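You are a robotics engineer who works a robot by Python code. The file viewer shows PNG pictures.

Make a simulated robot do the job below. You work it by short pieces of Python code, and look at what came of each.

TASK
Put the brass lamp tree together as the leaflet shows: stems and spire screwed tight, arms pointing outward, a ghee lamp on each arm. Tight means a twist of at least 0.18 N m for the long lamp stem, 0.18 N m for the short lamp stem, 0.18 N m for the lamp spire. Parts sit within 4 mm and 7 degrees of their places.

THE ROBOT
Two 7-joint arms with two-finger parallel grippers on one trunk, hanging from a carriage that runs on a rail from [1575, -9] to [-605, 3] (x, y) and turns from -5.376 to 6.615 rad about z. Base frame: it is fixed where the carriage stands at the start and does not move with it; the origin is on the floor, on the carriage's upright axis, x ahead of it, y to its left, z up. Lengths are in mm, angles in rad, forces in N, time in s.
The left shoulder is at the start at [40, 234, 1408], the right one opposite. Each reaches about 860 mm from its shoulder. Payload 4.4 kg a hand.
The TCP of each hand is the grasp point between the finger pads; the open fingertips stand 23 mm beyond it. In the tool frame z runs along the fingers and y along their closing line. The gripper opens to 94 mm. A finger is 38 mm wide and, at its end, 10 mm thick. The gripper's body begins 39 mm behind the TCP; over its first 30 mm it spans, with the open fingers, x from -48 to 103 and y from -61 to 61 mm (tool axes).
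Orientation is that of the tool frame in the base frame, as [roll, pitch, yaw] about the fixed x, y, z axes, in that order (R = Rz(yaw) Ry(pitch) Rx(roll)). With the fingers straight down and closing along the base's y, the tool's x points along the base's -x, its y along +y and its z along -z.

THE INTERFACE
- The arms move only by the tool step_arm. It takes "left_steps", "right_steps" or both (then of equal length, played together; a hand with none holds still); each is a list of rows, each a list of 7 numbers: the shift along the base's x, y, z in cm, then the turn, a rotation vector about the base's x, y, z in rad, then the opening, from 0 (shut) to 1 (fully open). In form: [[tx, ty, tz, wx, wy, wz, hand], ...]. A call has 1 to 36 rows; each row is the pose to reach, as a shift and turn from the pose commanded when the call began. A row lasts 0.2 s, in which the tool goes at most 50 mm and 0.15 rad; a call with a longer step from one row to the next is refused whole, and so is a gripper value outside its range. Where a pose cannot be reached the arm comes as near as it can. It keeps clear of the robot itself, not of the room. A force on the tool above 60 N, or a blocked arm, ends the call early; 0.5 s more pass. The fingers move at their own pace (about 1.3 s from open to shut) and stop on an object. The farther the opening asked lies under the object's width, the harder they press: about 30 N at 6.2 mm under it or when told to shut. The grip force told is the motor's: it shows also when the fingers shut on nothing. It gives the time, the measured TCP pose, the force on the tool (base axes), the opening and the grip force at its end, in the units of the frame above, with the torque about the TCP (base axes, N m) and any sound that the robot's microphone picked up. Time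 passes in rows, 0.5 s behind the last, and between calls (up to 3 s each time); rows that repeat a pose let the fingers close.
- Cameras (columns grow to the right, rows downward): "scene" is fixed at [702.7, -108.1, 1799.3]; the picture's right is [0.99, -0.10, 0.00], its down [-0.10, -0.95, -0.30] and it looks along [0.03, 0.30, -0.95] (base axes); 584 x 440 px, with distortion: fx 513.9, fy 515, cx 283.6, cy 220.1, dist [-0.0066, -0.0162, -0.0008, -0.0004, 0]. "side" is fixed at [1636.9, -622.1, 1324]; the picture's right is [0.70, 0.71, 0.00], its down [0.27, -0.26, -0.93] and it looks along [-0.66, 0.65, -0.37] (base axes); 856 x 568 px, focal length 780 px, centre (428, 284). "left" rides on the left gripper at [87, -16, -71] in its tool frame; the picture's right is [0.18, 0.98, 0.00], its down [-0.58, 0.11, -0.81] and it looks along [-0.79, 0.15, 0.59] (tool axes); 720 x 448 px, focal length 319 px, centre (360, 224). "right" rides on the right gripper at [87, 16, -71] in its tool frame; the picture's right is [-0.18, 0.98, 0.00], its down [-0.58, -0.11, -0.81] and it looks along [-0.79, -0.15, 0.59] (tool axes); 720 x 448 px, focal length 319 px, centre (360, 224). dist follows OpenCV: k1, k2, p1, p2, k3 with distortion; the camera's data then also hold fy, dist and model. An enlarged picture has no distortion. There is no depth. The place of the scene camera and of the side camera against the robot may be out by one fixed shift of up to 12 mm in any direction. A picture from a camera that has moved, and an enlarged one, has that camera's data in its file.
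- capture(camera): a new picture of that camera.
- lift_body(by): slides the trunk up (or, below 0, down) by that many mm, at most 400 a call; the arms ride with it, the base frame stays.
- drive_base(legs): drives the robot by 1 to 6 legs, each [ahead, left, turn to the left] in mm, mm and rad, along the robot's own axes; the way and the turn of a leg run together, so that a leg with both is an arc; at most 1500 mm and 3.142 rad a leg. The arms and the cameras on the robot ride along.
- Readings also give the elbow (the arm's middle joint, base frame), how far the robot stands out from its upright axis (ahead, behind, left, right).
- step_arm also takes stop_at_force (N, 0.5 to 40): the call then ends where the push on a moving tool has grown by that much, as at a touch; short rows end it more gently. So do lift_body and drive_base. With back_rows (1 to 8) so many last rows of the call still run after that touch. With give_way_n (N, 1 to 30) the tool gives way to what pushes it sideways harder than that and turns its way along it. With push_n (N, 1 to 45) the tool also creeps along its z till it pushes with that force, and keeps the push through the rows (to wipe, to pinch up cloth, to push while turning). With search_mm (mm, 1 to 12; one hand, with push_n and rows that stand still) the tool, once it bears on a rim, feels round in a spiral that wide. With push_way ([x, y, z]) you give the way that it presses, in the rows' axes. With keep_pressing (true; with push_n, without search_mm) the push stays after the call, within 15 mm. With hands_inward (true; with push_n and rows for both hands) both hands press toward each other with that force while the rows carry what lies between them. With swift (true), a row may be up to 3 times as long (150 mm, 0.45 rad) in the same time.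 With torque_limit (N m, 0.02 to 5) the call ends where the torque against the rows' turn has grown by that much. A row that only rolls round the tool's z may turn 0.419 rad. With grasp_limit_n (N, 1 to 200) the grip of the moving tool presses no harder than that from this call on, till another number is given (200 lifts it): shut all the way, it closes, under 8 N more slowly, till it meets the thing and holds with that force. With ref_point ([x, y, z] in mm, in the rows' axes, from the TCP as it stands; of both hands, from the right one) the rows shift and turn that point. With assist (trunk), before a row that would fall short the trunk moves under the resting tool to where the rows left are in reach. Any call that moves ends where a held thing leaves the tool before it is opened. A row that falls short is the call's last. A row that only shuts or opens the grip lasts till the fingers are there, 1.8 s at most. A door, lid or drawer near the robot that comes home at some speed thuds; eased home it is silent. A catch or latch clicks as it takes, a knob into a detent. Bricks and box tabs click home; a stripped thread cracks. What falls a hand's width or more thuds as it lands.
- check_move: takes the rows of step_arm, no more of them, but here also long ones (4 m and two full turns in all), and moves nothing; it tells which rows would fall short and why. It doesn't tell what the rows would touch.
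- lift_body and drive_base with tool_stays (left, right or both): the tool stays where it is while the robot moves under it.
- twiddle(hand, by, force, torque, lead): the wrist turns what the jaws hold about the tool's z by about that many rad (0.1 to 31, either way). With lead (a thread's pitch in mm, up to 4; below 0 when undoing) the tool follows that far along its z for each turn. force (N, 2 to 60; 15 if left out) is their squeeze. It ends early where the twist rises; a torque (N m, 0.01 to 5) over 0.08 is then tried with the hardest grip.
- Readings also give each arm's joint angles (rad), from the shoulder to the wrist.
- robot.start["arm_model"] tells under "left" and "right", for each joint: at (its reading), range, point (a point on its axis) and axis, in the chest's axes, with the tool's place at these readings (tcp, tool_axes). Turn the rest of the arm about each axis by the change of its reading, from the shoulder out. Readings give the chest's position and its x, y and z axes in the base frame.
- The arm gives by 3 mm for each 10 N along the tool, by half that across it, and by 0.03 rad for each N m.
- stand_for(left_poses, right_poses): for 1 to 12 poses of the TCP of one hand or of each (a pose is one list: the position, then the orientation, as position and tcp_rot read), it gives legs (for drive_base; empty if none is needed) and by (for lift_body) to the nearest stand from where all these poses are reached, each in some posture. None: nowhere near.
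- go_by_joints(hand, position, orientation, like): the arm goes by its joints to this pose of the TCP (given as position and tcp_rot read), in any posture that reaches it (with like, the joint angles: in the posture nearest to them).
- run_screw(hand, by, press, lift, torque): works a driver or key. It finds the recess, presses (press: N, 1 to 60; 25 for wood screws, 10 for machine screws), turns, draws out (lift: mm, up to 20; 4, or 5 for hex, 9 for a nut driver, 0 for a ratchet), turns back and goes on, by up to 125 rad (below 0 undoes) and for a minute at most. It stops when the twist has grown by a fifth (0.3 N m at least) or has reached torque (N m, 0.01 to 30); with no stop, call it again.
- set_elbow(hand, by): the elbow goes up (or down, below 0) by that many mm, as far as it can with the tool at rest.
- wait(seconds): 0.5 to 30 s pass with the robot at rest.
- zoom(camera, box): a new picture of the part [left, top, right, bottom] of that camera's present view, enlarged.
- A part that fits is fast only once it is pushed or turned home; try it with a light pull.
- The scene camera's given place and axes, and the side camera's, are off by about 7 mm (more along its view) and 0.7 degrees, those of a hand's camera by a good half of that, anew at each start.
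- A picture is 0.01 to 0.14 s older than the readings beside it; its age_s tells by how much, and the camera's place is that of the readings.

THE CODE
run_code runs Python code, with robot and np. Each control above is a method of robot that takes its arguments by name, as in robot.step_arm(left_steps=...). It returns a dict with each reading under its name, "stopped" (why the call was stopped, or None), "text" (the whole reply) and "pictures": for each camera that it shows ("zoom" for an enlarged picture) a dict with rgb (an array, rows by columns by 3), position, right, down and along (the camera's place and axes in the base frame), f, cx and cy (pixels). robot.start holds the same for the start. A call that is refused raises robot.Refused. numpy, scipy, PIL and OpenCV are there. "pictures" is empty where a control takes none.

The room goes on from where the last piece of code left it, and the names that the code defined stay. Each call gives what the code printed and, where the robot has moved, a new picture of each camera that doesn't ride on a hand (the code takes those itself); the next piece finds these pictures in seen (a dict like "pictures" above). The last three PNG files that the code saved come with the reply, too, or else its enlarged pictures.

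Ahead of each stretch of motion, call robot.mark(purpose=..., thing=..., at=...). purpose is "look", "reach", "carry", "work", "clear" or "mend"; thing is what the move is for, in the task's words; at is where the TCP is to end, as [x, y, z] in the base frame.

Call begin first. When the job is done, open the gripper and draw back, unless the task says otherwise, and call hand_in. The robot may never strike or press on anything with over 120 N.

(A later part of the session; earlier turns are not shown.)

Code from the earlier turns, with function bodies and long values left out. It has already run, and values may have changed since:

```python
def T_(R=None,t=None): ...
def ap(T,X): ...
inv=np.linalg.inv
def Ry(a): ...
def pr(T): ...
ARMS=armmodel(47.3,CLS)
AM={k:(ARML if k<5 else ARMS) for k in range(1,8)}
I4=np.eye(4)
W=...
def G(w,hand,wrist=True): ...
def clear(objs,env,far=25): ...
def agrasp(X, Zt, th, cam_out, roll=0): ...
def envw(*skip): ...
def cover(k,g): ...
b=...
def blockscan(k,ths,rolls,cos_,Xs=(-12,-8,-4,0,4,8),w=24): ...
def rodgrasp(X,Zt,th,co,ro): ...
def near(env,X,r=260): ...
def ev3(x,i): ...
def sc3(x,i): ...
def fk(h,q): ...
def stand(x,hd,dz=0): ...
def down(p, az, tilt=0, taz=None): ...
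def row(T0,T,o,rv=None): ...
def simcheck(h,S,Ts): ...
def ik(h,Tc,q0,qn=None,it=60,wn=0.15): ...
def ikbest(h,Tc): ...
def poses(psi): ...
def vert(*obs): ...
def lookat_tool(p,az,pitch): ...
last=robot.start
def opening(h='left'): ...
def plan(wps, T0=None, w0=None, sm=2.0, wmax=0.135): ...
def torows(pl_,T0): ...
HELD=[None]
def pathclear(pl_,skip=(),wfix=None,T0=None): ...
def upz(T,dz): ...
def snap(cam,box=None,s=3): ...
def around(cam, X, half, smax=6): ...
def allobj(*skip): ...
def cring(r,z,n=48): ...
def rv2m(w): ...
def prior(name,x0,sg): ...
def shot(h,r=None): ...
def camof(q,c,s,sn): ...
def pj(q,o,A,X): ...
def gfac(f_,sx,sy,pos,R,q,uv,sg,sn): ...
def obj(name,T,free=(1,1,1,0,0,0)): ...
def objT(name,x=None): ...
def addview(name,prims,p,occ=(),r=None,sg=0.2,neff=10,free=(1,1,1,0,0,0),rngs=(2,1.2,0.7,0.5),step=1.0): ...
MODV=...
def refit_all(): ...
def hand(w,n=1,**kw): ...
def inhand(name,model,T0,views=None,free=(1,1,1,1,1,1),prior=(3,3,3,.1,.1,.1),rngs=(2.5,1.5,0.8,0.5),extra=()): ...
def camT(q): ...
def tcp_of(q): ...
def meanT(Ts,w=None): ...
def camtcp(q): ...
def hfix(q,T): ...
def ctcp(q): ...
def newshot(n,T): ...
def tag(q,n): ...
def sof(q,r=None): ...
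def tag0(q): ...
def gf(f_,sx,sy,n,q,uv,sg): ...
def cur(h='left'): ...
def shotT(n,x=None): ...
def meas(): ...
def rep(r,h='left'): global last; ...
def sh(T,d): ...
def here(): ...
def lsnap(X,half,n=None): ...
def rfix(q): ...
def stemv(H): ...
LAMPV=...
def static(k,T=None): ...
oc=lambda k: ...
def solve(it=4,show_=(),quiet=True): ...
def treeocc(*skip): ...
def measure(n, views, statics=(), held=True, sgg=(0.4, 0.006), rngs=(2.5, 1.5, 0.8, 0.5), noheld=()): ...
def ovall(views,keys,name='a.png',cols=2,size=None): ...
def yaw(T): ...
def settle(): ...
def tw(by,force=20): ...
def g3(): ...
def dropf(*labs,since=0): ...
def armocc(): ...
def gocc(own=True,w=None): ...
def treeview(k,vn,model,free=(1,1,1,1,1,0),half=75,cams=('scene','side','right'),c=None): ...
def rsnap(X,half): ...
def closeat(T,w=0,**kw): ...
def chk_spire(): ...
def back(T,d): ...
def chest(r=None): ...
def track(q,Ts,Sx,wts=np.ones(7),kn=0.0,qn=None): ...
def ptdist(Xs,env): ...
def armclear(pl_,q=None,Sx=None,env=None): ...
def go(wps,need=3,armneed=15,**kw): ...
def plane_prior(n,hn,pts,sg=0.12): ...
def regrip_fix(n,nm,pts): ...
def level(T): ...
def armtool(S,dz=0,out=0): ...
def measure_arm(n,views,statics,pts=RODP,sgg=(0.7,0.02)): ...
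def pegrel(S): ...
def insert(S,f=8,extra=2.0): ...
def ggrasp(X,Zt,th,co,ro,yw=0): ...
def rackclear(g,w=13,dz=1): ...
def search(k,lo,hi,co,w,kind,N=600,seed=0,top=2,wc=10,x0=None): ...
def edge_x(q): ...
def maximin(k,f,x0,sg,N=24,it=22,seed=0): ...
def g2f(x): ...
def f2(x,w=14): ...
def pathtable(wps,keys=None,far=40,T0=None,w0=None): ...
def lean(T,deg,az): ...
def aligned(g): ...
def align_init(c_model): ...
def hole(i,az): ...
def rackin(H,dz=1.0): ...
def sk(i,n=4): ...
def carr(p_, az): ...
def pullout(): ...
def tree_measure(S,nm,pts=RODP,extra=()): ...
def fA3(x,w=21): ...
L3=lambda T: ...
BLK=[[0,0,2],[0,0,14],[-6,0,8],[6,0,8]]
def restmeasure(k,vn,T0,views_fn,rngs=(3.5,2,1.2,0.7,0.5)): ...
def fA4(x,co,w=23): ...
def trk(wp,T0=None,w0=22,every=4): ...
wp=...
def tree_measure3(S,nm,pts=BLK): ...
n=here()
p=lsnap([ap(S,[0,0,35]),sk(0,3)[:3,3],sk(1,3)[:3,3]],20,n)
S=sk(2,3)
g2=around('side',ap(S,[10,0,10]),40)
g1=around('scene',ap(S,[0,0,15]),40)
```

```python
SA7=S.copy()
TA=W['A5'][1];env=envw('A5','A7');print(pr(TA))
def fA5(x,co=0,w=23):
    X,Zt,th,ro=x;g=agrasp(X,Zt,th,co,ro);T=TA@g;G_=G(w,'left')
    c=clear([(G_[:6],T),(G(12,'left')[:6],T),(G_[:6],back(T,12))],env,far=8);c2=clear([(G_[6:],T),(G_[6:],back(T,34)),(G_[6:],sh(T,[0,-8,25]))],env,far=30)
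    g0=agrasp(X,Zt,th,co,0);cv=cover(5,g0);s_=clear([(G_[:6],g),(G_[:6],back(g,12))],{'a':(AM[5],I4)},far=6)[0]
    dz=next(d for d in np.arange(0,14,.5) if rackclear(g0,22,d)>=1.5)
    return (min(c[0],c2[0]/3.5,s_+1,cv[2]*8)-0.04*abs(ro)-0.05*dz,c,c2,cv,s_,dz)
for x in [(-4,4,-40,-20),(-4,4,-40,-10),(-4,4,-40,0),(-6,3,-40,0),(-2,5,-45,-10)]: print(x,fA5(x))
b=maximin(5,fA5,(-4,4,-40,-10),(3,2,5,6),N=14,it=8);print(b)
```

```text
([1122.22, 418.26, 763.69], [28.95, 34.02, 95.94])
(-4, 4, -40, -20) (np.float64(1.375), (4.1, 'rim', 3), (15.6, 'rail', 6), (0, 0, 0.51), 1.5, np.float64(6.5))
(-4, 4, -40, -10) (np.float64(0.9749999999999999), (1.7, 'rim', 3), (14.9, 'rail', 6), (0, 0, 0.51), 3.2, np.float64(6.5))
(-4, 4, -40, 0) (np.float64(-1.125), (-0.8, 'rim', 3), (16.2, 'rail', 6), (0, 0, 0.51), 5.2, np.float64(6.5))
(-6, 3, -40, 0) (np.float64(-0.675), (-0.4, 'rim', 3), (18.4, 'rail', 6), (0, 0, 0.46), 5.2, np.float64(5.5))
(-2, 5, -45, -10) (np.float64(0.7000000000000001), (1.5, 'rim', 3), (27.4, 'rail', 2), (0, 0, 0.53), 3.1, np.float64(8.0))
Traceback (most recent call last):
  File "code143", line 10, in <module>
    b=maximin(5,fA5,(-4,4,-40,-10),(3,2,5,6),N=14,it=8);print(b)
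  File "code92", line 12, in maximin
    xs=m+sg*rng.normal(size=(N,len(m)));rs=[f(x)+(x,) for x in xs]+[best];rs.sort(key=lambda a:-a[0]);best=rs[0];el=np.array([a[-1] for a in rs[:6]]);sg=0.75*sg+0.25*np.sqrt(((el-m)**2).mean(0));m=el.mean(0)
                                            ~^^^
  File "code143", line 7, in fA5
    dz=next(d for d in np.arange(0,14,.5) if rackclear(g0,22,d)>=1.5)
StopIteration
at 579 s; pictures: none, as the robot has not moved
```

```python
def fA5(x,co=0,w=22):
    X,Zt,th,ro,dy=x;g=agrasp(X,Zt,th,co,ro)@T_(None,[0,dy,0]);T=TA@g;G_=G(w,'left')
    c=clear([(G_[:6],T),(G(12,'left')[:6],TA@agrasp(X,Zt,th,co,ro)),(G_[:6],back(T,12))],env,far=8);c2=clear([(G_[6:],T),(G_[6:],back(T,34)),(G_[6:],sh(T,[0,-8,25]))],env,far=30)
    g0=agrasp(X,Zt,th,co,0);cv=cover(5,g0);s_=clear([(G_[:6],g),(G_[:6],back(g,12))],{'a':(AM[5],I4)},far=6)[0]
    dz=next((float(d) for d in np.arange(0,14,.5) if rackclear(g0,22,d)>=1.5),20.)
    return (float(min(c[0],c2[0]/3.5,s_+0.5,cv[2]*8)-0.03*abs(ro)-0.08*dz-0.1*abs(dy)),c,c2,cv,s_,dz)
for sd in (0,1):
    b=maximin(5,fA5,(-5,5,-38,-10,0),(4,2,5,6,1),N=16,it=10,seed=sd);print(b)
```

```text
(2.405233188490438, (3.3, 'rim', 3), (16.5, 'rail', 6), (0, 0, 0.47), 3.1, 5.5, array([ -7.93,   1.44, -39.  , -13.67,   0.45]))
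(2.3630921501216773, (4.0, 'rim', 3), (19.8, 'rail', 6), (0, 0, 0.39), 2.7, 3.5, array([ -6.33,   3.62, -40.82, -13.99,   0.57]))
at 579 s; pictures: none, as the robot has not moved
```

```python
xA5=(-7.2,2.2,-39,-13,0.4);print(fA5(xA5));gA5=agrasp(*xA5[:3],0,xA5[3])@T_(None,[0,xA5[4],0]);TG=TA@gA5;print(pr(TG))
sv=HELD[0];HELD[0]=None;W['A7']=(ARMS,SA7@T_(Ry(0.02),[0,0,0.4]));T0=cur()
wp=[(back(T0,26),22,12),(sh(back(T0,46),[2,-10,0]),22,20),(down([450,80,1078],0,5,180),22,35),(down([545,55,1030],345,3,180),22,42),(down([680,120,935],325,0),22,48),(down([900,260,865],300,5,20),22,48),(sh(back(TG,75),[-25,-30,0]),22,45),(back(TG,50),22,25),(back(TG,30),22,14)]
pathtable(wp,w0=22);pl=trk(wp,every=3)
HELD[0]=sv
```

```text
(2.51, (3.3, 'rim', 3), (15.5, 'rail', 6), (0, 0, 0.47), 3.0, 4.5)
([1130.24, 411.45, 791.17], [166.8, 3.83, -94.04])
29 {'A7': (4.1, 3, 0), 'hub3': (7.1, 3, 0), 'spire': (7.5, 3, 4), 'short': (17.7, 0, 0), 'rail': (19.2, 8, 26), 'A5': (19.7, 3, 28)}
0 [ 415.  157. 1032.] [-0.77  0.62  0.9   1.87  1.03 -1.66  1.35] elb [ 554. -134. 1189.] wr [ 399.  154. 1193.]
3 [ 414.  148. 1066.] [-0.81  0.63  0.99  1.93  1.08 -1.73  1.36] elb [ 551. -143. 1201.] wr [ 399.  145. 1228.]
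6 [ 465.   79. 1069.] [-0.95  0.43  1.06  2.14  1.06 -1.73  1.12] elb [ 608. -207. 1207.] wr [ 451.   79. 1231.]
9 [ 569.   67. 1013.] [-0.93  0.19  0.81  2.33  0.77 -1.65  0.9 ] elb [ 695. -231. 1178.] wr [ 561.   68. 1175.]
12 [675. 119. 941.] [-0.81  0.14  0.37  2.32  0.36 -1.56  0.85] elb [ 728. -202. 1136.] wr [ 675.  119. 1103.]
15 [789. 189. 900.] [-0.58  0.08 -0.02  2.19  0.02 -1.63  0.85] elb [ 762. -133. 1082.] wr [ 795.  192. 1062.]
18 [903. 260. 868.] [-0.32 -0.02 -0.3   1.91 -0.18 -1.66  0.82] elb [ 812.  -45. 1046.] wr [ 917.  265. 1029.]
21 [1019.  322.  864.] [-0.07 -0.15 -0.52  1.59 -0.31 -1.68  0.75] elb [ 869.   44. 1042.] wr [1046.  319. 1024.]
24 [1122.  381.  858.] [ 0.24 -0.28 -0.71  1.13 -0.26 -1.6   0.75] elb [ 926.  145. 1072.] wr [1158.  368. 1015.]
27 [1138.  409.  824.] [ 0.41 -0.31 -0.81  0.79 -0.11 -1.42  0.85] elb [ 943.  197. 1100.] wr [1174.  396.  981.]
28 [1137.  409.  820.] [ 0.42 -0.3  -0.85  0.77 -0.07 -1.41  0.87] elb [ 941.  201. 1101.] wr [1173.  396.  978.]
((102, 'rail', 28), (0.09, 'j2', 26), array([ 0.42, -0.3 , -0.85,  0.77, -0.07, -1.41,  0.87]), array([ 941.,  201., 1101.]))
left hand would fall short: row 25 (row 25: the arm would meet the robot's body; short by 29.0 mm and 0.052 rad; another posture of the arm reaches the last pose; with assist the robot looks for a place from which the rows are in reach)
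at 579 s; pictures: scene, side
```

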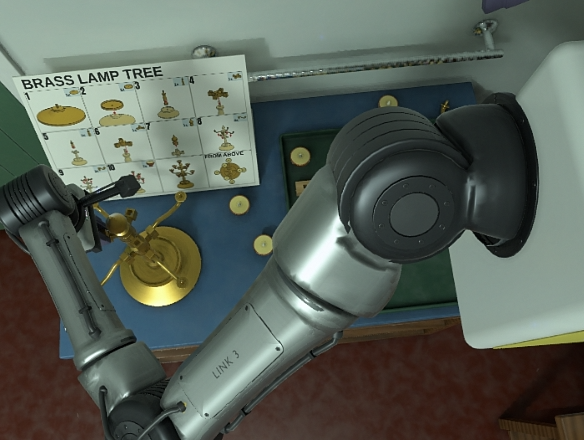

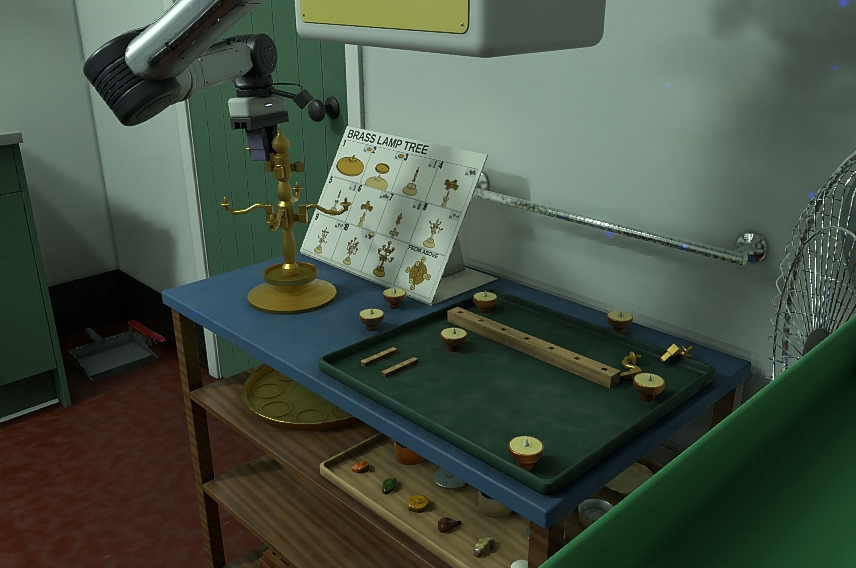

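```python
sv=HELD[0];HELD[0]=None
head=[(back(T0,26),22,12),(sh(back(T0,46),[2,-10,0]),22,20),(down([450,80,1078],0,5,180),22,35)]
tail=[(back(TG,50),22,25),(back(TG,30),22,14)]
cands={
'a':[(down([545,55,1030],355,3,180),22,42),(down([690,130,915],345,0),22,48),(down([900,300,835],320,3,20),22,48),(sh(back(TG,55),[-50,-30,0]),22,40)],
'b':[(down([545,55,1030],345,3,180),22,42),(down([690,130,915],325,0),22,48),(down([900,320,835],300,3,20),22,48),(sh(back(TG,50),[-50,-20,0]),22,35)],
'c':[(down([545,55,1030],0,3,180),22,42),(down([690,90,915],355,0),22,48),(down([950,220,835],330,3,20),22,48),(sh(back(TG,50),[-20,-50,0]),22,35)]}
for k,v in cands.items():
    print(k);wp=head+v+tail;pathtable(wp,w0=22);pl=trk(wp,every=40)
HELD[0]=sv
```

```text
a
31 {'A7': (4.1, 3, 0), 'hub3': (7.2, 3, 0), 'spire': (7.7, 3, 4), 'short': (17.7, 0, 0), 'rail': (19.0, 8, 28), 'A5': (19.7, 3, 30)}
0 [ 415.  157. 1032.] [-0.77  0.62  0.9   1.87  1.03 -1.66  1.35] elb [ 554. -134. 1189.] wr [ 399.  154. 1193.]
30 [1137.  409.  820.] [ 0.43 -0.3  -0.86  0.77 -0.06 -1.41  0.87] elb [ 940.  202. 1101.] wr [1173.  396.  978.]
((102, 'rail', 30), (0.09, 'j2', 28), array([ 0.43, -0.3 , -0.86,  0.77, -0.06, -1.41,  0.87]), array([ 940.,  202., 1101.]))
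left hand would fall short: row 27 (row 27: the arm would meet the robot's body; short by 16.0 mm and 0.035 rad; another posture of the arm reaches the last pose; with assist the robot looks for a place from which the rows are in reach)
b
30 {'A7': (4.1, 3, 0), 'hub3': (7.2, 3, 0), 'spire': (8.0, 3, 4), 'short': (17.7, 0, 0), 'rail': (18.8, 8, 27), 'A5': (19.7, 3, 29)}
0 [ 415.  157. 1032.] [-0.77  0.62  0.9   1.87  1.03 -1.66  1.35] elb [ 554. -134. 1189.] wr [ 399.  154. 1194.]
29 [1137.  409.  820.] [ 0.42 -0.31 -0.84  0.77 -0.08 -1.41  0.87] elb [ 942.  200. 1101.] wr [1173.  396.  978.]
((102, 'rail', 29), (0.08, 'j2', 27), array([ 0.42, -0.31, -0.84,  0.77, -0.08, -1.41,  0.87]), array([ 942.,  200., 1101.]))
left hand would fall short: row 26 (row 26: the arm would meet the robot's body; short by 16.0 mm and 0.017 rad; another posture of the arm reaches the last pose; with assist the robot looks for a place from which the rows are in reach)
c
32 {'A7': (4.1, 3, 0), 'hub3': (7.2, 3, 0), 'spire': (7.9, 3, 4), 'short': (17.7, 0, 0), 'rail': (19.5, 8, 30), 'A5': (19.7, 3, 31)}
0 [ 415.  157. 1032.] [-0.77  0.62  0.9   1.87  1.03 -1.66  1.35] elb [ 554. -134. 1189.] wr [ 399.  154. 1193.]
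31 [1137.  409.  820.] [ 0.44 -0.29 -0.89  0.77 -0.03 -1.41  0.89] elb [ 938.  205. 1102.] wr [1173.  396.  978.]
((102, 'rail', 31), (0.1, 'j2', 29), array([ 0.44, -0.29, -0.89,  0.77, -0.03, -1.41,  0.89]), array([ 938.,  205., 1102.]))
left hand would fall short: row 27 (row 27: the arm would meet the robot's body; short by 8.0 mm and 0.035 rad; another posture of the arm reaches the last pose; with assist the robot looks for a place from which the rows are in reach)
at 579 s; pictures: scene, side
```

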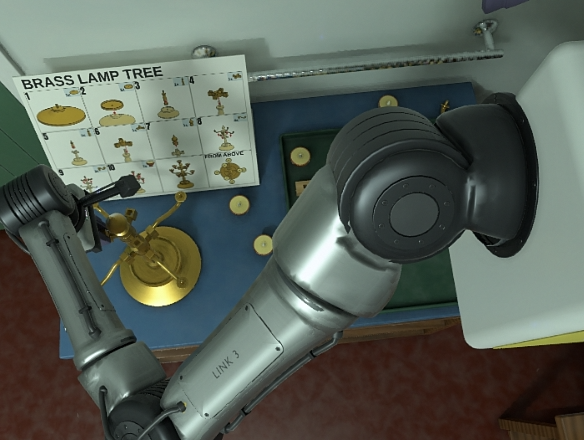

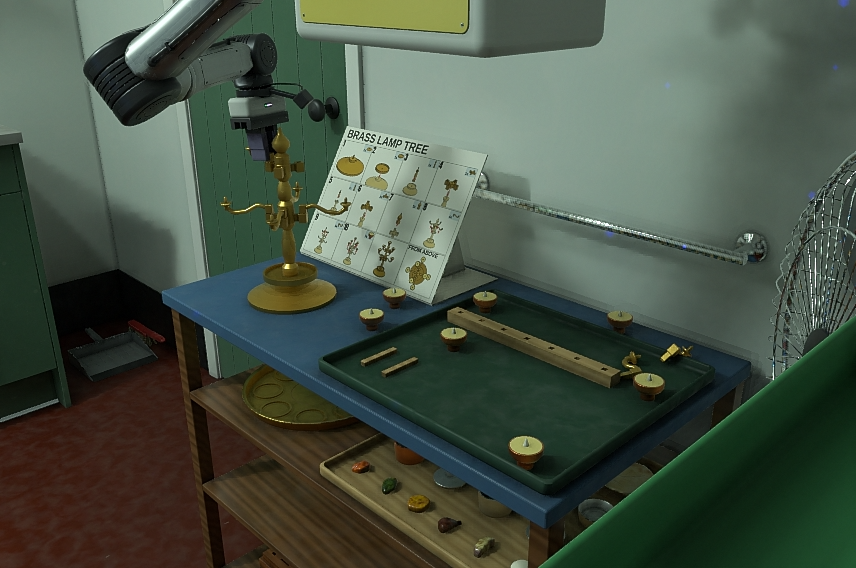

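```python
sv=HELD[0];HELD[0]=None
print(last['right_elbow'],last['chest position'])
def chkpl(wp,w0=22,T0=None):
    pl=plan(wp,w0=w0,T0=T0);sub=pl if len(pl)<=36 else pl[::-1][::int(np.ceil(len(pl)/36))][::-1]
    print(len(pl),robot.check_move(left_steps=torows(sub,cur()))['text'][:200])
mid=[(down([545,55,1030],355,3,180),22,42),(down([690,110,915],345,0),22,48),(down([940,250,835],315,3,20),22,48)]
for tl in ([(sh(back(TG,40),[-30,-40,0]),22,35),(back(TG,36),22,14),(back(TG,28),22,10)],
           [(sh(back(TG,42),[-10,-60,0]),22,40),(back(TG,38),22,18),(back(TG,28),22,10)],
           [(sh(back(TG,42),[-70,-10,0]),22,40),(back(TG,38),22,18),(back(TG,28),22,10)],
           [(sh(back(TG,40),[-30,-40,0]),22,35),(back(TG,36),22,14),(TG,22,12)]):
    wp=head+mid+tl;pathtable(wp,w0=22);chkpl(wp)
HELD[0]=sv
```

```text
[1425.3, 353.0, 1511.1] [1032.2, -5.8, 1411.6]
31 {'A7': (4.1, 3, 0), 'hub3': (7.2, 3, 0), 'spire': (7.9, 3, 4), 'short': (17.7, 0, 0), 'A5': (17.7, 3, 30), 'rail': (20.8, 8, 29)}
31 left hand would fall short: row 25 (row 25: the arm would meet the robot's body; short by 11.0 mm and 0.052 rad; another posture of the arm reaches the last pose; with assist the robot looks for a pla
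31 {'A7': (4.1, 3, 0), 'hub3': (7.2, 3, 0), 'spire': (7.9, 3, 4), 'short': (17.7, 0, 0), 'A5': (17.7, 3, 30), 'rail': (20.6, 8, 29)}
31 left hand would fall short: row 25 (row 25: the arm would meet the robot's body; short by 22.0 mm and 0.087 rad; another posture of the arm reaches the last pose; with assist the robot looks for a pla
32 {'A7': (4.1, 3, 0), 'hub3': (7.1, 3, 0), 'spire': (7.6, 3, 4), 'short': (17.7, 0, 0), 'A5': (17.7, 3, 31), 'rail': (19.3, 8, 29)}
32 left hand would fall short: row 27 (row 27: the arm would meet the robot's body; short by 19.0 mm and 0.035 rad; another posture of the arm reaches the last pose; with assist the robot looks for a pla
33 {'A5': (3.0, 0, 32), 'rim': (3.3, 3, 32), 'A7': (4.1, 3, 0), 'hub3': (7.3, 3, 0), 'spire': (8.1, 3, 4), 'A6': (15.0, 0, 32), 'rail': (15.5, 12, 32), 'tray': (17.4, 3, 32), 'short': (17.7, 0, 0), 'table': (23.4, 3, 32)}
33 left hand would fall short: row 25 (row 25: the arm would meet the robot's body; short by 11.0 mm and 0.035 rad; another posture of the arm reaches the last pose; with assist the robot looks for a pla
at 579 s; pictures: scene, side
```

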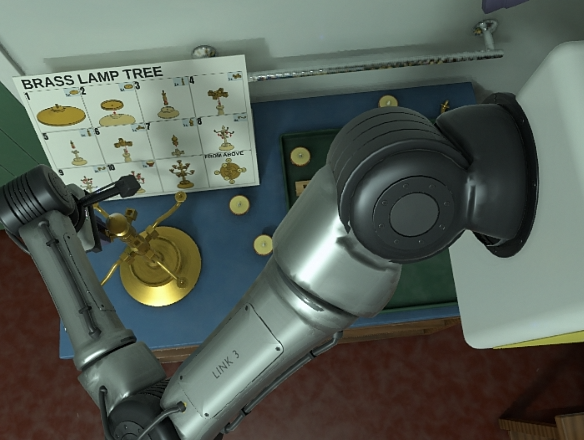

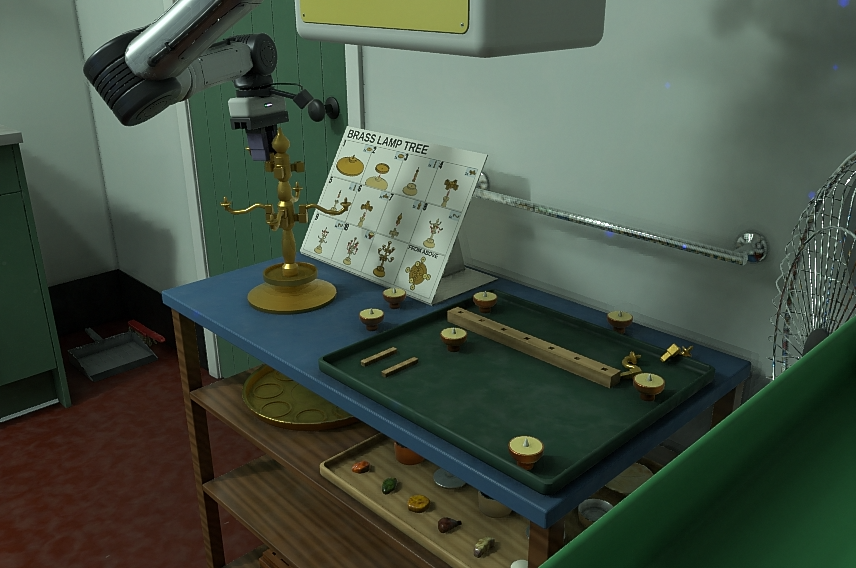

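```python
sv=HELD[0];HELD[0]=None
mid=[(down([545,55,1030],345,3,180),22,46),(down([690,120,915],325,0),22,49),(down([990,320,832],285,6,10),22,49)]
for tl in ([(sh(back(TG,38),[-25,-20,0]),22,20),(back(TG,36),22,12),(back(TG,28),22,10)],
           [(sh(back(TG,38),[-25,-20,0]),22,14),(back(TG,30),22,12)]):
    wp=head+mid+tl;pathtable(wp,w0=22);chkpl(wp)
    pl=plan(wp,w0=22);o=track(last['left_joint angles'],[T for T,w in pl],chest())
    for k in range(20,len(pl)): print(k+1,pl[k][0][:3,3].round(),o[k][0].round(2),o[k][1][3].round())
HELD[0]=sv
```

```text
32 {'A7': (4.1, 3, 0), 'hub3': (7.3, 3, 0), 'spire': (8.2, 3, 4), 'short': (17.7, 0, 0), 'A5': (17.7, 3, 31), 'rail': (20.8, 8, 30)}
32 left hand would fall short: row 26 (row 26: the arm would meet the robot's body; short by 21.0 mm and 0.052 rad; another posture of the arm reaches the last pose; with assist the robot looks for a pla
21 [998. 324. 832.] [-0.07 -0.13 -0.44  1.53 -0.25 -1.58  0.73] [ 862.   42. 1041.]
22 [1017.  335.  831.] [-0.03 -0.16 -0.47  1.46 -0.27 -1.57  0.72] [ 872.   58. 1043.]
23 [1035.  345.  831.] [ 0.02 -0.17 -0.51  1.4  -0.28 -1.57  0.72] [ 881.   74. 1046.]
24 [1052.  354.  830.] [ 0.07 -0.19 -0.55  1.32 -0.28 -1.56  0.73] [ 889.   91. 1050.]
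25 [1069.  364.  829.] [ 0.12 -0.21 -0.6   1.25 -0.28 -1.55  0.74] [ 897.  109. 1054.]
26 [1087.  374.  829.] [ 0.18 -0.23 -0.64  1.16 -0.26 -1.53  0.75] [ 906.  128. 1061.]
27 [1104.  383.  828.] [ 0.24 -0.25 -0.69  1.07 -0.24 -1.51  0.76] [ 916.  147. 1069.]
28 [1117.  392.  828.] [ 0.29 -0.27 -0.74  0.98 -0.21 -1.49  0.79] [ 925.  164. 1078.]
29 [1127.  399.  827.] [ 0.34 -0.29 -0.77  0.9  -0.17 -1.47  0.81] [ 933.  179. 1087.]
30 [1134.  406.  825.] [ 0.39 -0.3  -0.8   0.83 -0.13 -1.44  0.84] [ 939.  191. 1095.]
31 [1137.  409.  821.] [ 0.42 -0.31 -0.84  0.78 -0.09 -1.41  0.86] [ 942.  200. 1100.]
32 [1136.  409.  818.] [ 0.43 -0.3  -0.87  0.76 -0.05 -1.4   0.88] [ 940.  204. 1102.]
35 {'A7': (4.1, 3, 0), 'hub3': (7.1, 3, 0), 'spire': (7.6, 3, 4), 'short': (17.7, 0, 0), 'A5': (19.7, 3, 34), 'rail': (20.9, 8, 34)}
35 left hand would fall short: row 30 (row 30: the arm would meet the robot's body; short by 7.0 mm and 0.017 rad; another posture of the arm reaches the last pose; with assist the robot looks for a plac
21 [985. 317. 834.] [-0.11 -0.12 -0.42  1.58 -0.23 -1.59  0.73] [ 855.   31. 1040.]
22 [1003.  327.  832.] [-0.06 -0.14 -0.45  1.51 -0.25 -1.58  0.72] [ 865.   46. 1041.]
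23 [1015.  334.  831.] [-0.03 -0.15 -0.47  1.47 -0.27 -1.57  0.72] [ 872.   56. 1043.]
24 [1027.  341.  831.] [-0.   -0.17 -0.49  1.42 -0.27 -1.57  0.72] [ 877.   67. 1045.]
25 [1039.  347.  830.] [ 0.03 -0.18 -0.52  1.38 -0.28 -1.57  0.72] [ 883.   78. 1047.]
26 [1051.  354.  830.] [ 0.07 -0.19 -0.55  1.33 -0.28 -1.56  0.73] [ 888.   90. 1049.]
27 [1063.  360.  830.] [ 0.1  -0.2  -0.59  1.28 -0.27 -1.55  0.74] [ 892.  103. 1052.]
28 [1075.  367.  829.] [ 0.14 -0.21 -0.62  1.22 -0.26 -1.55  0.75] [ 898.  116. 1056.]
29 [1087.  374.  829.] [ 0.18 -0.22 -0.66  1.16 -0.24 -1.54  0.76] [ 903.  130. 1061.]
30 [1099.  380.  829.] [ 0.23 -0.23 -0.7   1.1  -0.22 -1.52  0.77] [ 910.  144. 1067.]
31 [1110.  387.  828.] [ 0.27 -0.25 -0.74  1.03 -0.2  -1.51  0.79] [ 917.  158. 1073.]
32 [1120.  394.  826.] [ 0.32 -0.27 -0.77  0.95 -0.17 -1.48  0.81] [ 924.  172. 1081.]
33 [1129.  402.  823.] [ 0.37 -0.29 -0.8   0.87 -0.13 -1.45  0.84] [ 933.  186. 1090.]
34 [1135.  407.  821.] [ 0.41 -0.3  -0.83  0.8  -0.09 -1.42  0.86] [ 939.  197. 1098.]
35 [1137.  409.  820.] [ 0.43 -0.3  -0.87  0.77 -0.06 -1.41  0.88] [ 940.  203. 1101.]
at 579 s; pictures: scene, side
```

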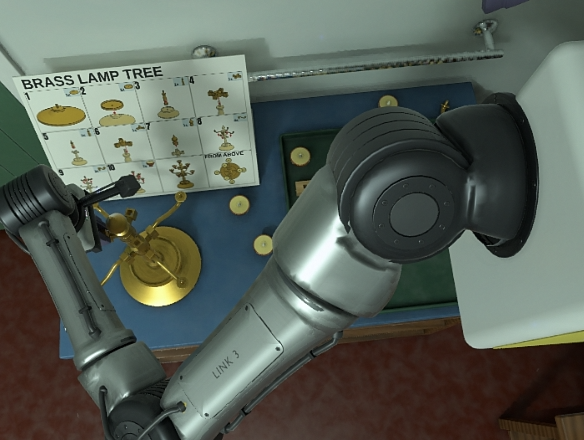

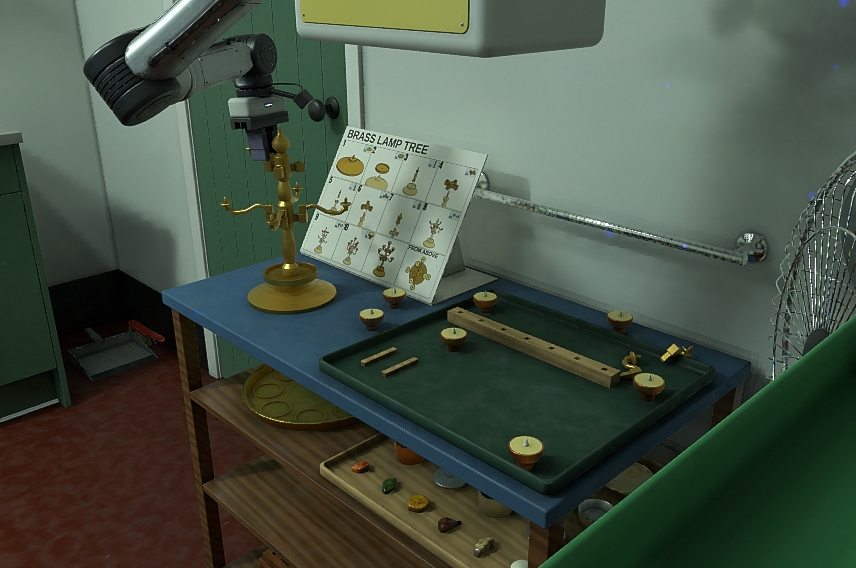

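```python
robot.mark(purpose='clear',thing='first short arm in the three-socket hub',at=L3(back(cur(),46)))
hand(22);HELD[0]=None;T0=cur()
head=[(back(T0,26),22,12),(sh(back(T0,46),[2,-10,0]),22,20),(down([450,80,1078],0,5,180),22,35)]
mid=[(down([545,55,1030],345,3,180),22,46),(down([690,120,915],325,0),22,49),(down([990,325,835],282,7,0),22,49),(sh(back(TG,40),[-95,-40,0]),22,30)]
wp=head+mid;pathtable(wp)
robot.mark(purpose='reach',thing='second short arm',at=L3(TG))
r=go(wp)
for v in (20,12,8):
    chkpl([(sh(back(TG,38),[-20,-10,0]),22,v),(back(TG,30),22,v),(TG,22,6)])
```

```text
t 580.1 stop: None | pos [ 414.8  156.8 1029.4] F [ 0.2 -1.2  0.7] M [-0.01 -0.04  0.01] w 22.3 gf 0.1 q [-0.77  0.62  0.89  1.86  1.03 -1.66  1.35] elb [ 553. -133. 1189.]
24 {'A7': (4.1, 3, 0), 'hub3': (7.2, 3, 0), 'spire': (7.9, 3, 4), 'short': (17.7, 0, 0)}
arm (106, 'spire', 0) (0.18, 'j4', 9) [ 0.1  -0.17 -0.59  1.3  -0.31 -1.55  0.61] [ 882.  103. 1050.]
rows 24 clear grip (4.1, 'A7', 3, 0) held (99,)
t 585.7 stop: None | pos [1043.9  368.8  829.8] F [-1.3 -0.2 -0.1] M [-0.01  0.   -0.01] w 22.3 gf 0.0 q [ 0.11 -0.15 -0.61  1.29 -0.29 -1.55  0.63] elb [ 875.  106. 1048.]
   off [ 0.29 -0.12 -0.88] [-0.03  0.02  0.01]
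13 every row is in reach
16 every row is in reach
20 every row is in reach
at 586 s; pictures: scene, side
```

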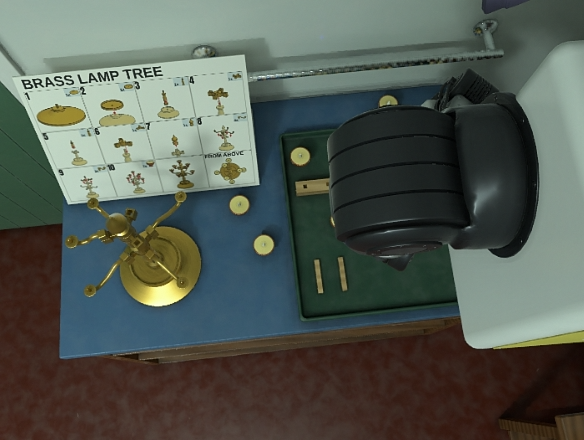

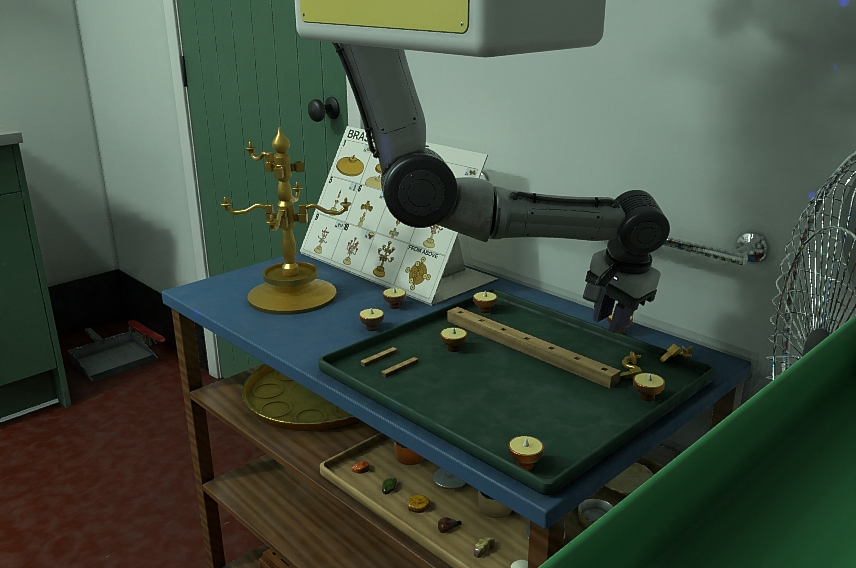

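```python
n=here();T6=W['A6'][1];pA=lsnap([ap(T6,[22,0,10])],45,n);gA=around('side',ap(T6,[22,0,10]),45);p5=lsnap([ap(TA,[22,0,10])],45,n)
measure(n,[pA,gA],[('A6','A6_',MODV['A6'])],held=False,rngs=(3.5,2,1.2,0.7,0.5));ovall([pA,gA,p5],['A6','A5'],'b.png')
wp=[(sh(back(TG,38),[-20,-10,0]),22,18),(back(TG,35),22,12),(back(TG,28),22,8)];pathtable(wp)
r=go(wp,need=8);settle()
n=here();p=lsnap([ap(TA,[0,0,-15]),ap(TA,[47,0,25])],18,n);g2=around('side',ap(TA,[20,0,10]),50)
measure(n,[p,g2],[('A5','A5_',MODV['A5'])],held=False,rngs=(3.5,2,1.2,0.7,0.5));ovall([p,g2],['A5'])
TA=W['A5'][1];TG=TA@gA5;print('target in tool',pr(inv(cur())@TG))
```

```text
bad []
left [-1.51  4.7  -4.49] [-0.05 -0.35  0.03] sd [0.08 0.12 0.1 ] [0.03 0.03 0.02]
oA6_ ([1105.27, 334.14, 752.34], [78.87, 0.13, 140.66]) [0.17 0.23 0.23]
l46 [ 0.12 -0.53 -0.01] [0.22 0.28 0.37]
tcp ([1044.37, 367.65, 829.75], [166.8, 3.81, -94.05])
10 {'A5': (17.7, 3, 9), 'rail': (20.8, 8, 7)}
arm (101, 'rail', 9) (0.09, 'j2', 8) [ 0.44 -0.3  -0.88  0.76 -0.04 -1.4   0.88] [ 940.  204. 1102.]
rows 10 clear grip (17.7, 'A5', 3, 9) held (99,)
t 589.0 stop: None | pos [1135.3  411.   819.6] F [-0.7  0.6 -0.6] M [-0.01 -0.04  0.  ] w 22.3 gf 0.0 q [ 0.55 -0.23 -1.2   0.77  0.27 -1.39  1.03] elb [ 920.  235. 1110.]
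   off [-0.36  1.9   1.24] [ 0.08 -0.11  0.09]
t 590.0 stop: None | pos [1135.3  410.7  819.5] F [ 0.6 -0.4  0.1] M [-0.03  0.04  0.  ] w 22.3 gf 0.1 q [ 0.55 -0.23 -1.2   0.77  0.27 -1.39  1.03] elb [ 920.  235. 1110.]
bad []
left [-1.51  4.7  -4.49] [-0.05 -0.35  0.03] sd [0.08 0.12 0.1 ] [0.03 0.03 0.02]
oA5_ ([1122.22, 418.37, 763.74], [29.26, 33.89, 96.14]) [0.17 0.21 0.22]
l47 [ 0.26  0.03 -0.16] [0.22 0.34 0.34]
tcp ([1136.52, 410.3, 818.98], [166.88, 3.84, -93.95])
target in tool ([1.07, -0.25, 28.49], [-0.35, -0.09, 0.07])
at 590 s; pictures: scene, side, b.png, a.png
```

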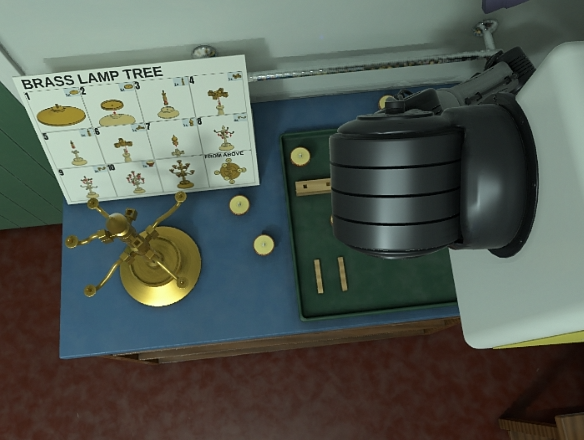

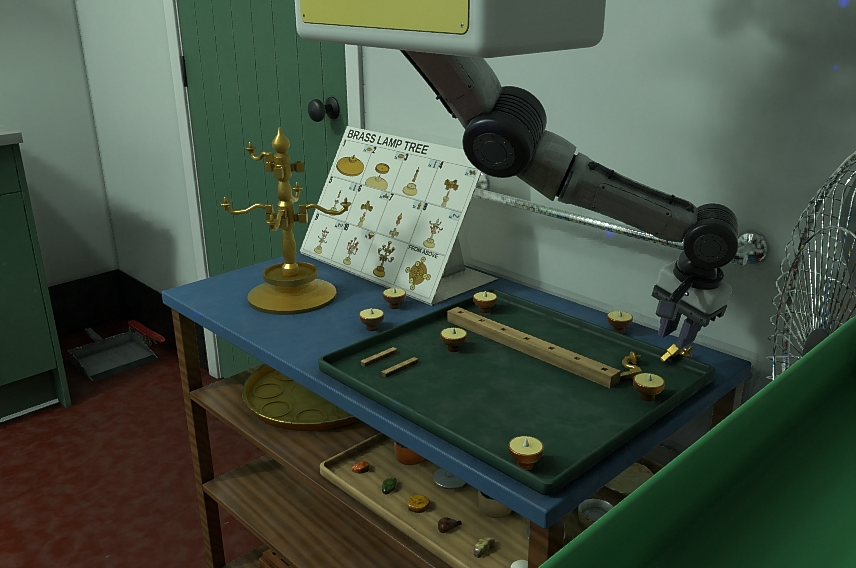

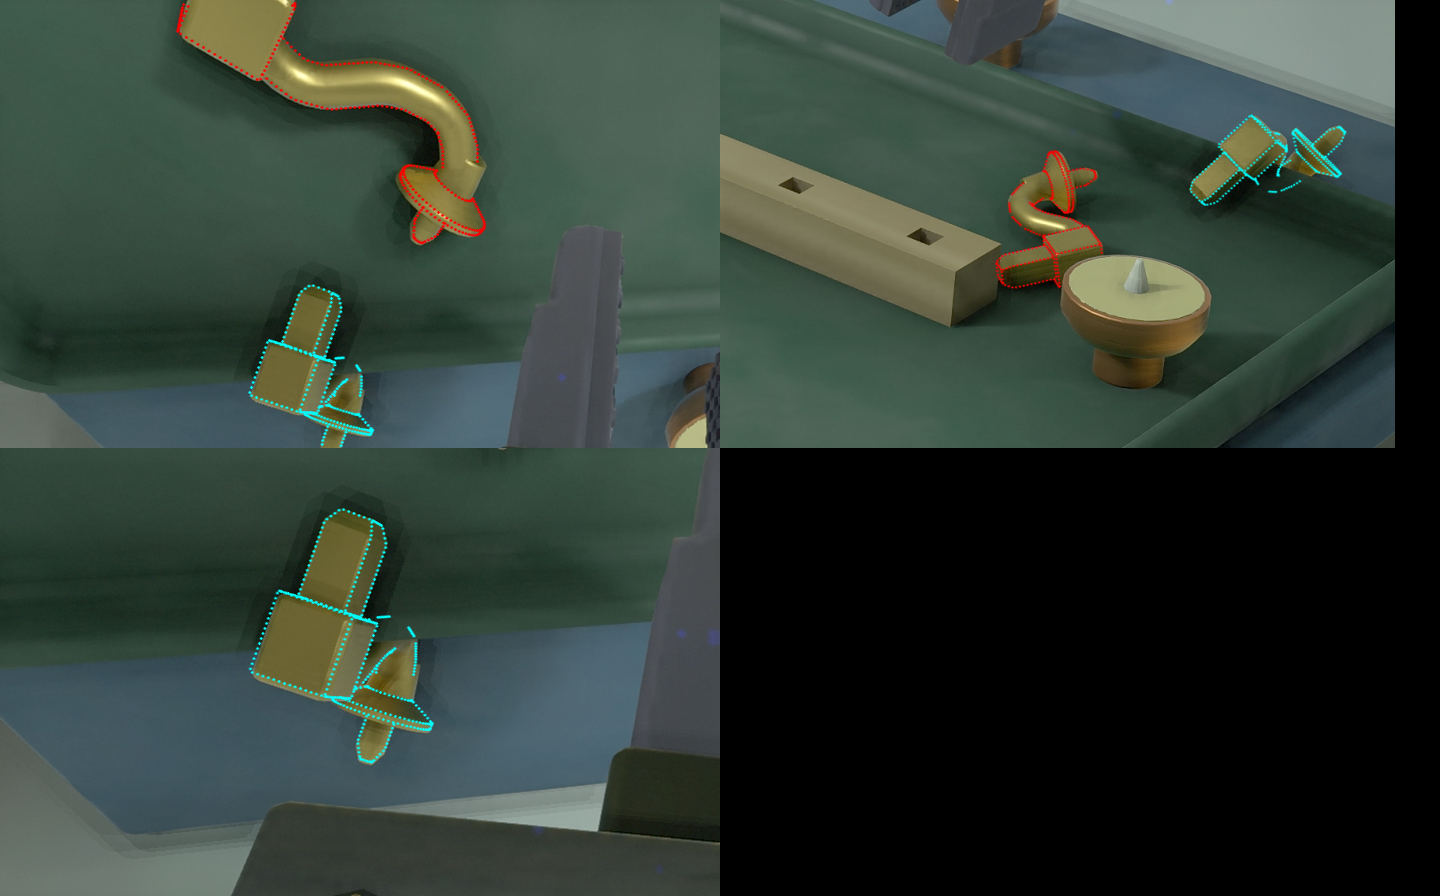

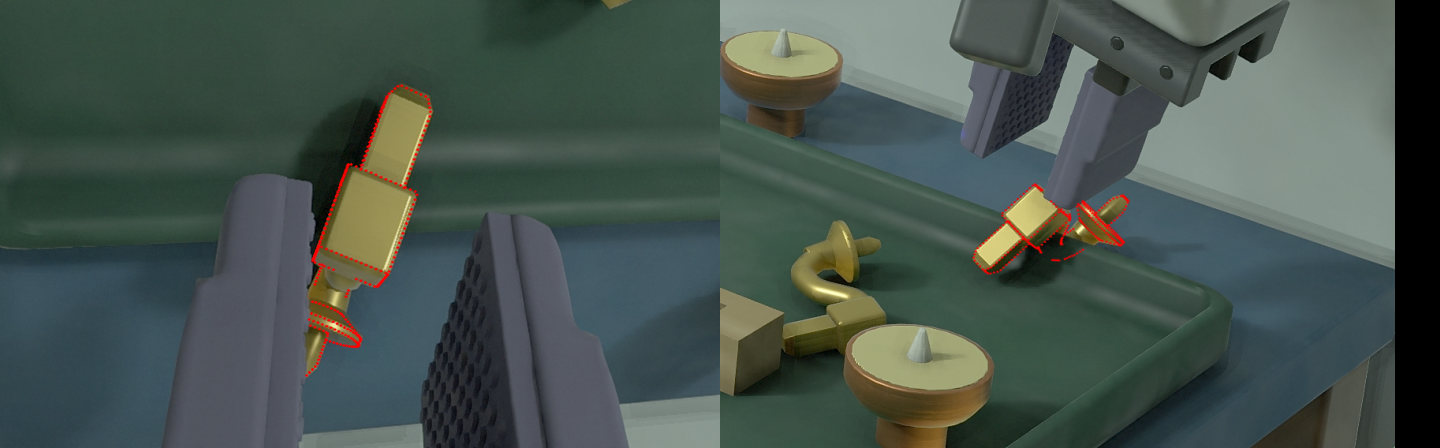

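```python
r=go([(back(TG,16),22,6),(TG,22,4)],need=2,stop_at_force=4,sm=1)
n=here();p=lsnap([ap(TA,[0,0,-15]),ap(TA,[20,0,15])],20,n);g2=around('side',ap(TA,[15,0,10]),45)
measure(n,[p,g2],[('A5','A5_',MODV['A5'])],held=False);ovall([p,g2],['A5']);TA=W['A5'][1];TG=TA@gA5
print('target in tool',pr(inv(cur())@TG));print('block in tool',ap(inv(cur())@TA,np.array([[0,0,8],[6.3,0,15],[-6.3,0,15],[-6.3,0,0]])),clear([(G(22,'left'),cur())],envw('A5'),far=10))
```

```text
arm (83, 'rail', 8) (0.12, 'j2', 8) [ 0.59 -0.28 -1.29  0.58  0.36 -1.25  1.04] [ 941.  240. 1124.]
rows 8 clear grip (3.0, 'A5', 0, 6) held (99,)
t 592.1 stop: None | pos [1130.2  411.9  789.8] F [ 1.4 -0.1  0.6] M [ 0.02  0.01 -0.02] w 22.3 gf 0.0 q [ 0.62 -0.28 -1.41  0.56  0.47 -1.22  1.08] elb [ 943.  247. 1131.]
   off [-0.2  -0.06 -1.15] [0.06 0.24 0.11]
bad []
left [-1.51  4.7  -4.49] [-0.04 -0.35  0.03] sd [0.08 0.12 0.1 ] [0.03 0.03 0.02]
oA5_ ([1122.19, 418.38, 763.72], [29.49, 33.82, 96.26]) [0.15 0.21 0.2 ]
l48 [ 0.32 -0.23 -0.5 ] [0.21 0.36 0.3 ]
tcp ([1130.62, 411.28, 790.33], [166.46, 3.92, -94.01])
target in tool ([-0.27, 0.38, -0.7], [-0.13, -0.04, 0.04])
block in tool [[ -9.57   0.52  22.27]
 [-18.76  -1.06  20.93]
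 [ -8.96  -1.07  13.01]
 [  0.23   2.33  24.36]] (2.4, 'rim', 3)
at 592 s; pictures: scene, side, a.png
```

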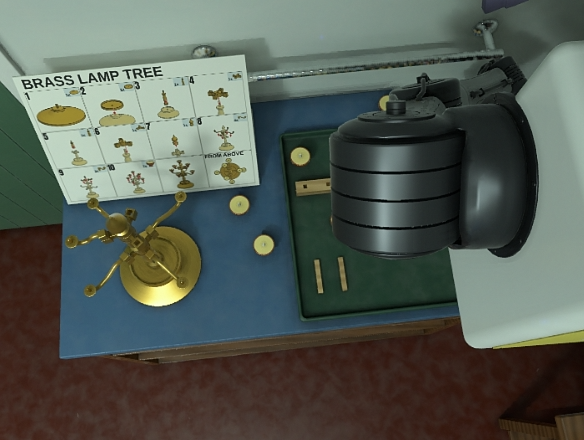

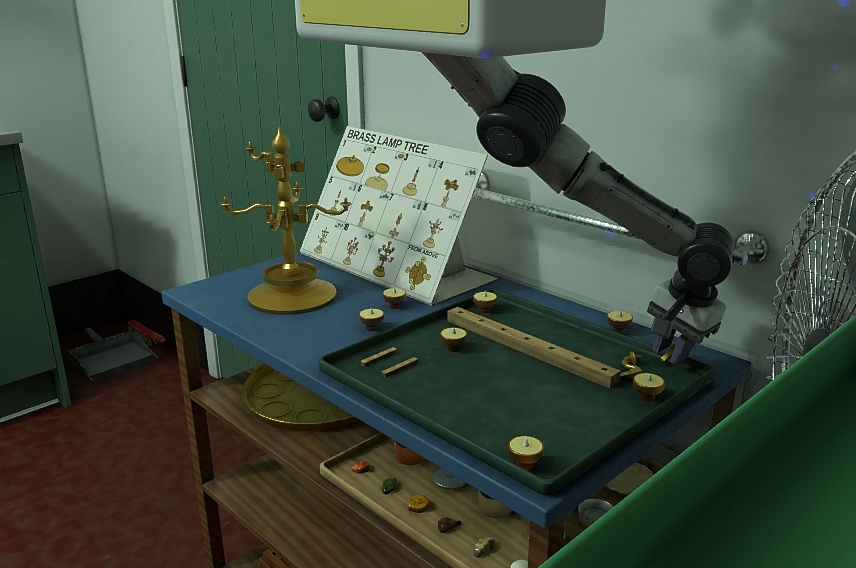

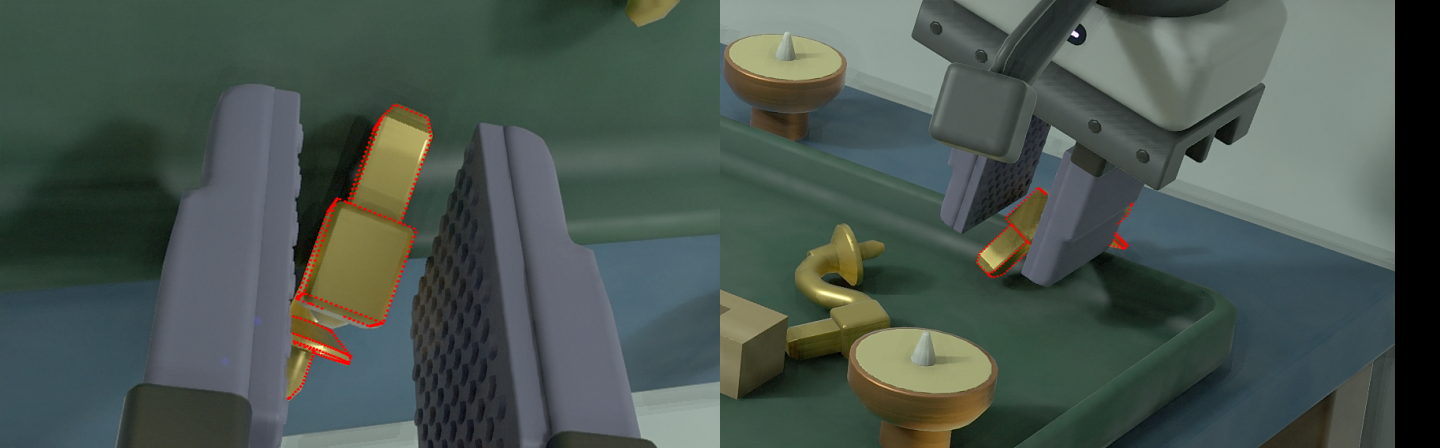

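```python
hand(0);HELD[0]=('A5',inv(cur())@W['A5'][1]);align_init([0,0,11])
n=here();p=lsnap([ap(TA,[0,0,-15]),ap(TA,[20,0,15])],20,n);g2=around('side',ap(TA,[15,0,10]),45)
ovall([p,g2],['A5'],'b.png')
measure_arm(n,[p,g2],[('L2','L2_',LAMPV)],pts=[[0,0,8],[0,0,14],[-6,0,8]],sgg=(1.2,0.04));ovall([p,g2],['A5'])
```

```text
t 593.1 stop: None | pos [1130.4  411.5  789.8] F [-0.4  0.1 -0.2] M [-0.01 -0.02  0.  ] w 12.1 gf 29.6 q [ 0.62 -0.28 -1.41  0.56  0.47 -1.23  1.08] elb [ 943.  247. 1131.]
no view L2 left
bad []
left [-1.52  4.7  -4.49] [-0.04 -0.35  0.03] sd [0.08 0.12 0.1 ] [0.03 0.03 0.02]
oA5l49 ([1124.42, 418.22, 762.72], [17.3, 32.51, 97.13]) [0.43 0.78 0.52]
oL2_ ([1153.92, 300.05, 745.36], [0.0, -0.0, -0.0]) [0.12 0.18 0.17]
l49 [ 0.12 -0.06 -0.2 ] [0.29 0.39 0.3 ]
tcp ([1130.75, 411.22, 790.12], [166.46, 3.92, -94.01])
in hand ([-4.65, 0.1, 28.61], [-178.66, -37.91, 178.57])
bad []
left [-1.52  4.7  -4.49] [-0.04 -0.35  0.03] sd [0.08 0.12 0.1 ] [0.03 0.03 0.02]
in hand ([-4.66, 0.11, 28.61], [-178.77, -37.91, 178.66]) world ([1124.41, 418.22, 762.72], [17.2, 32.53, 97.06])
at 593 s; pictures: scene, side, b.png, a.png
```

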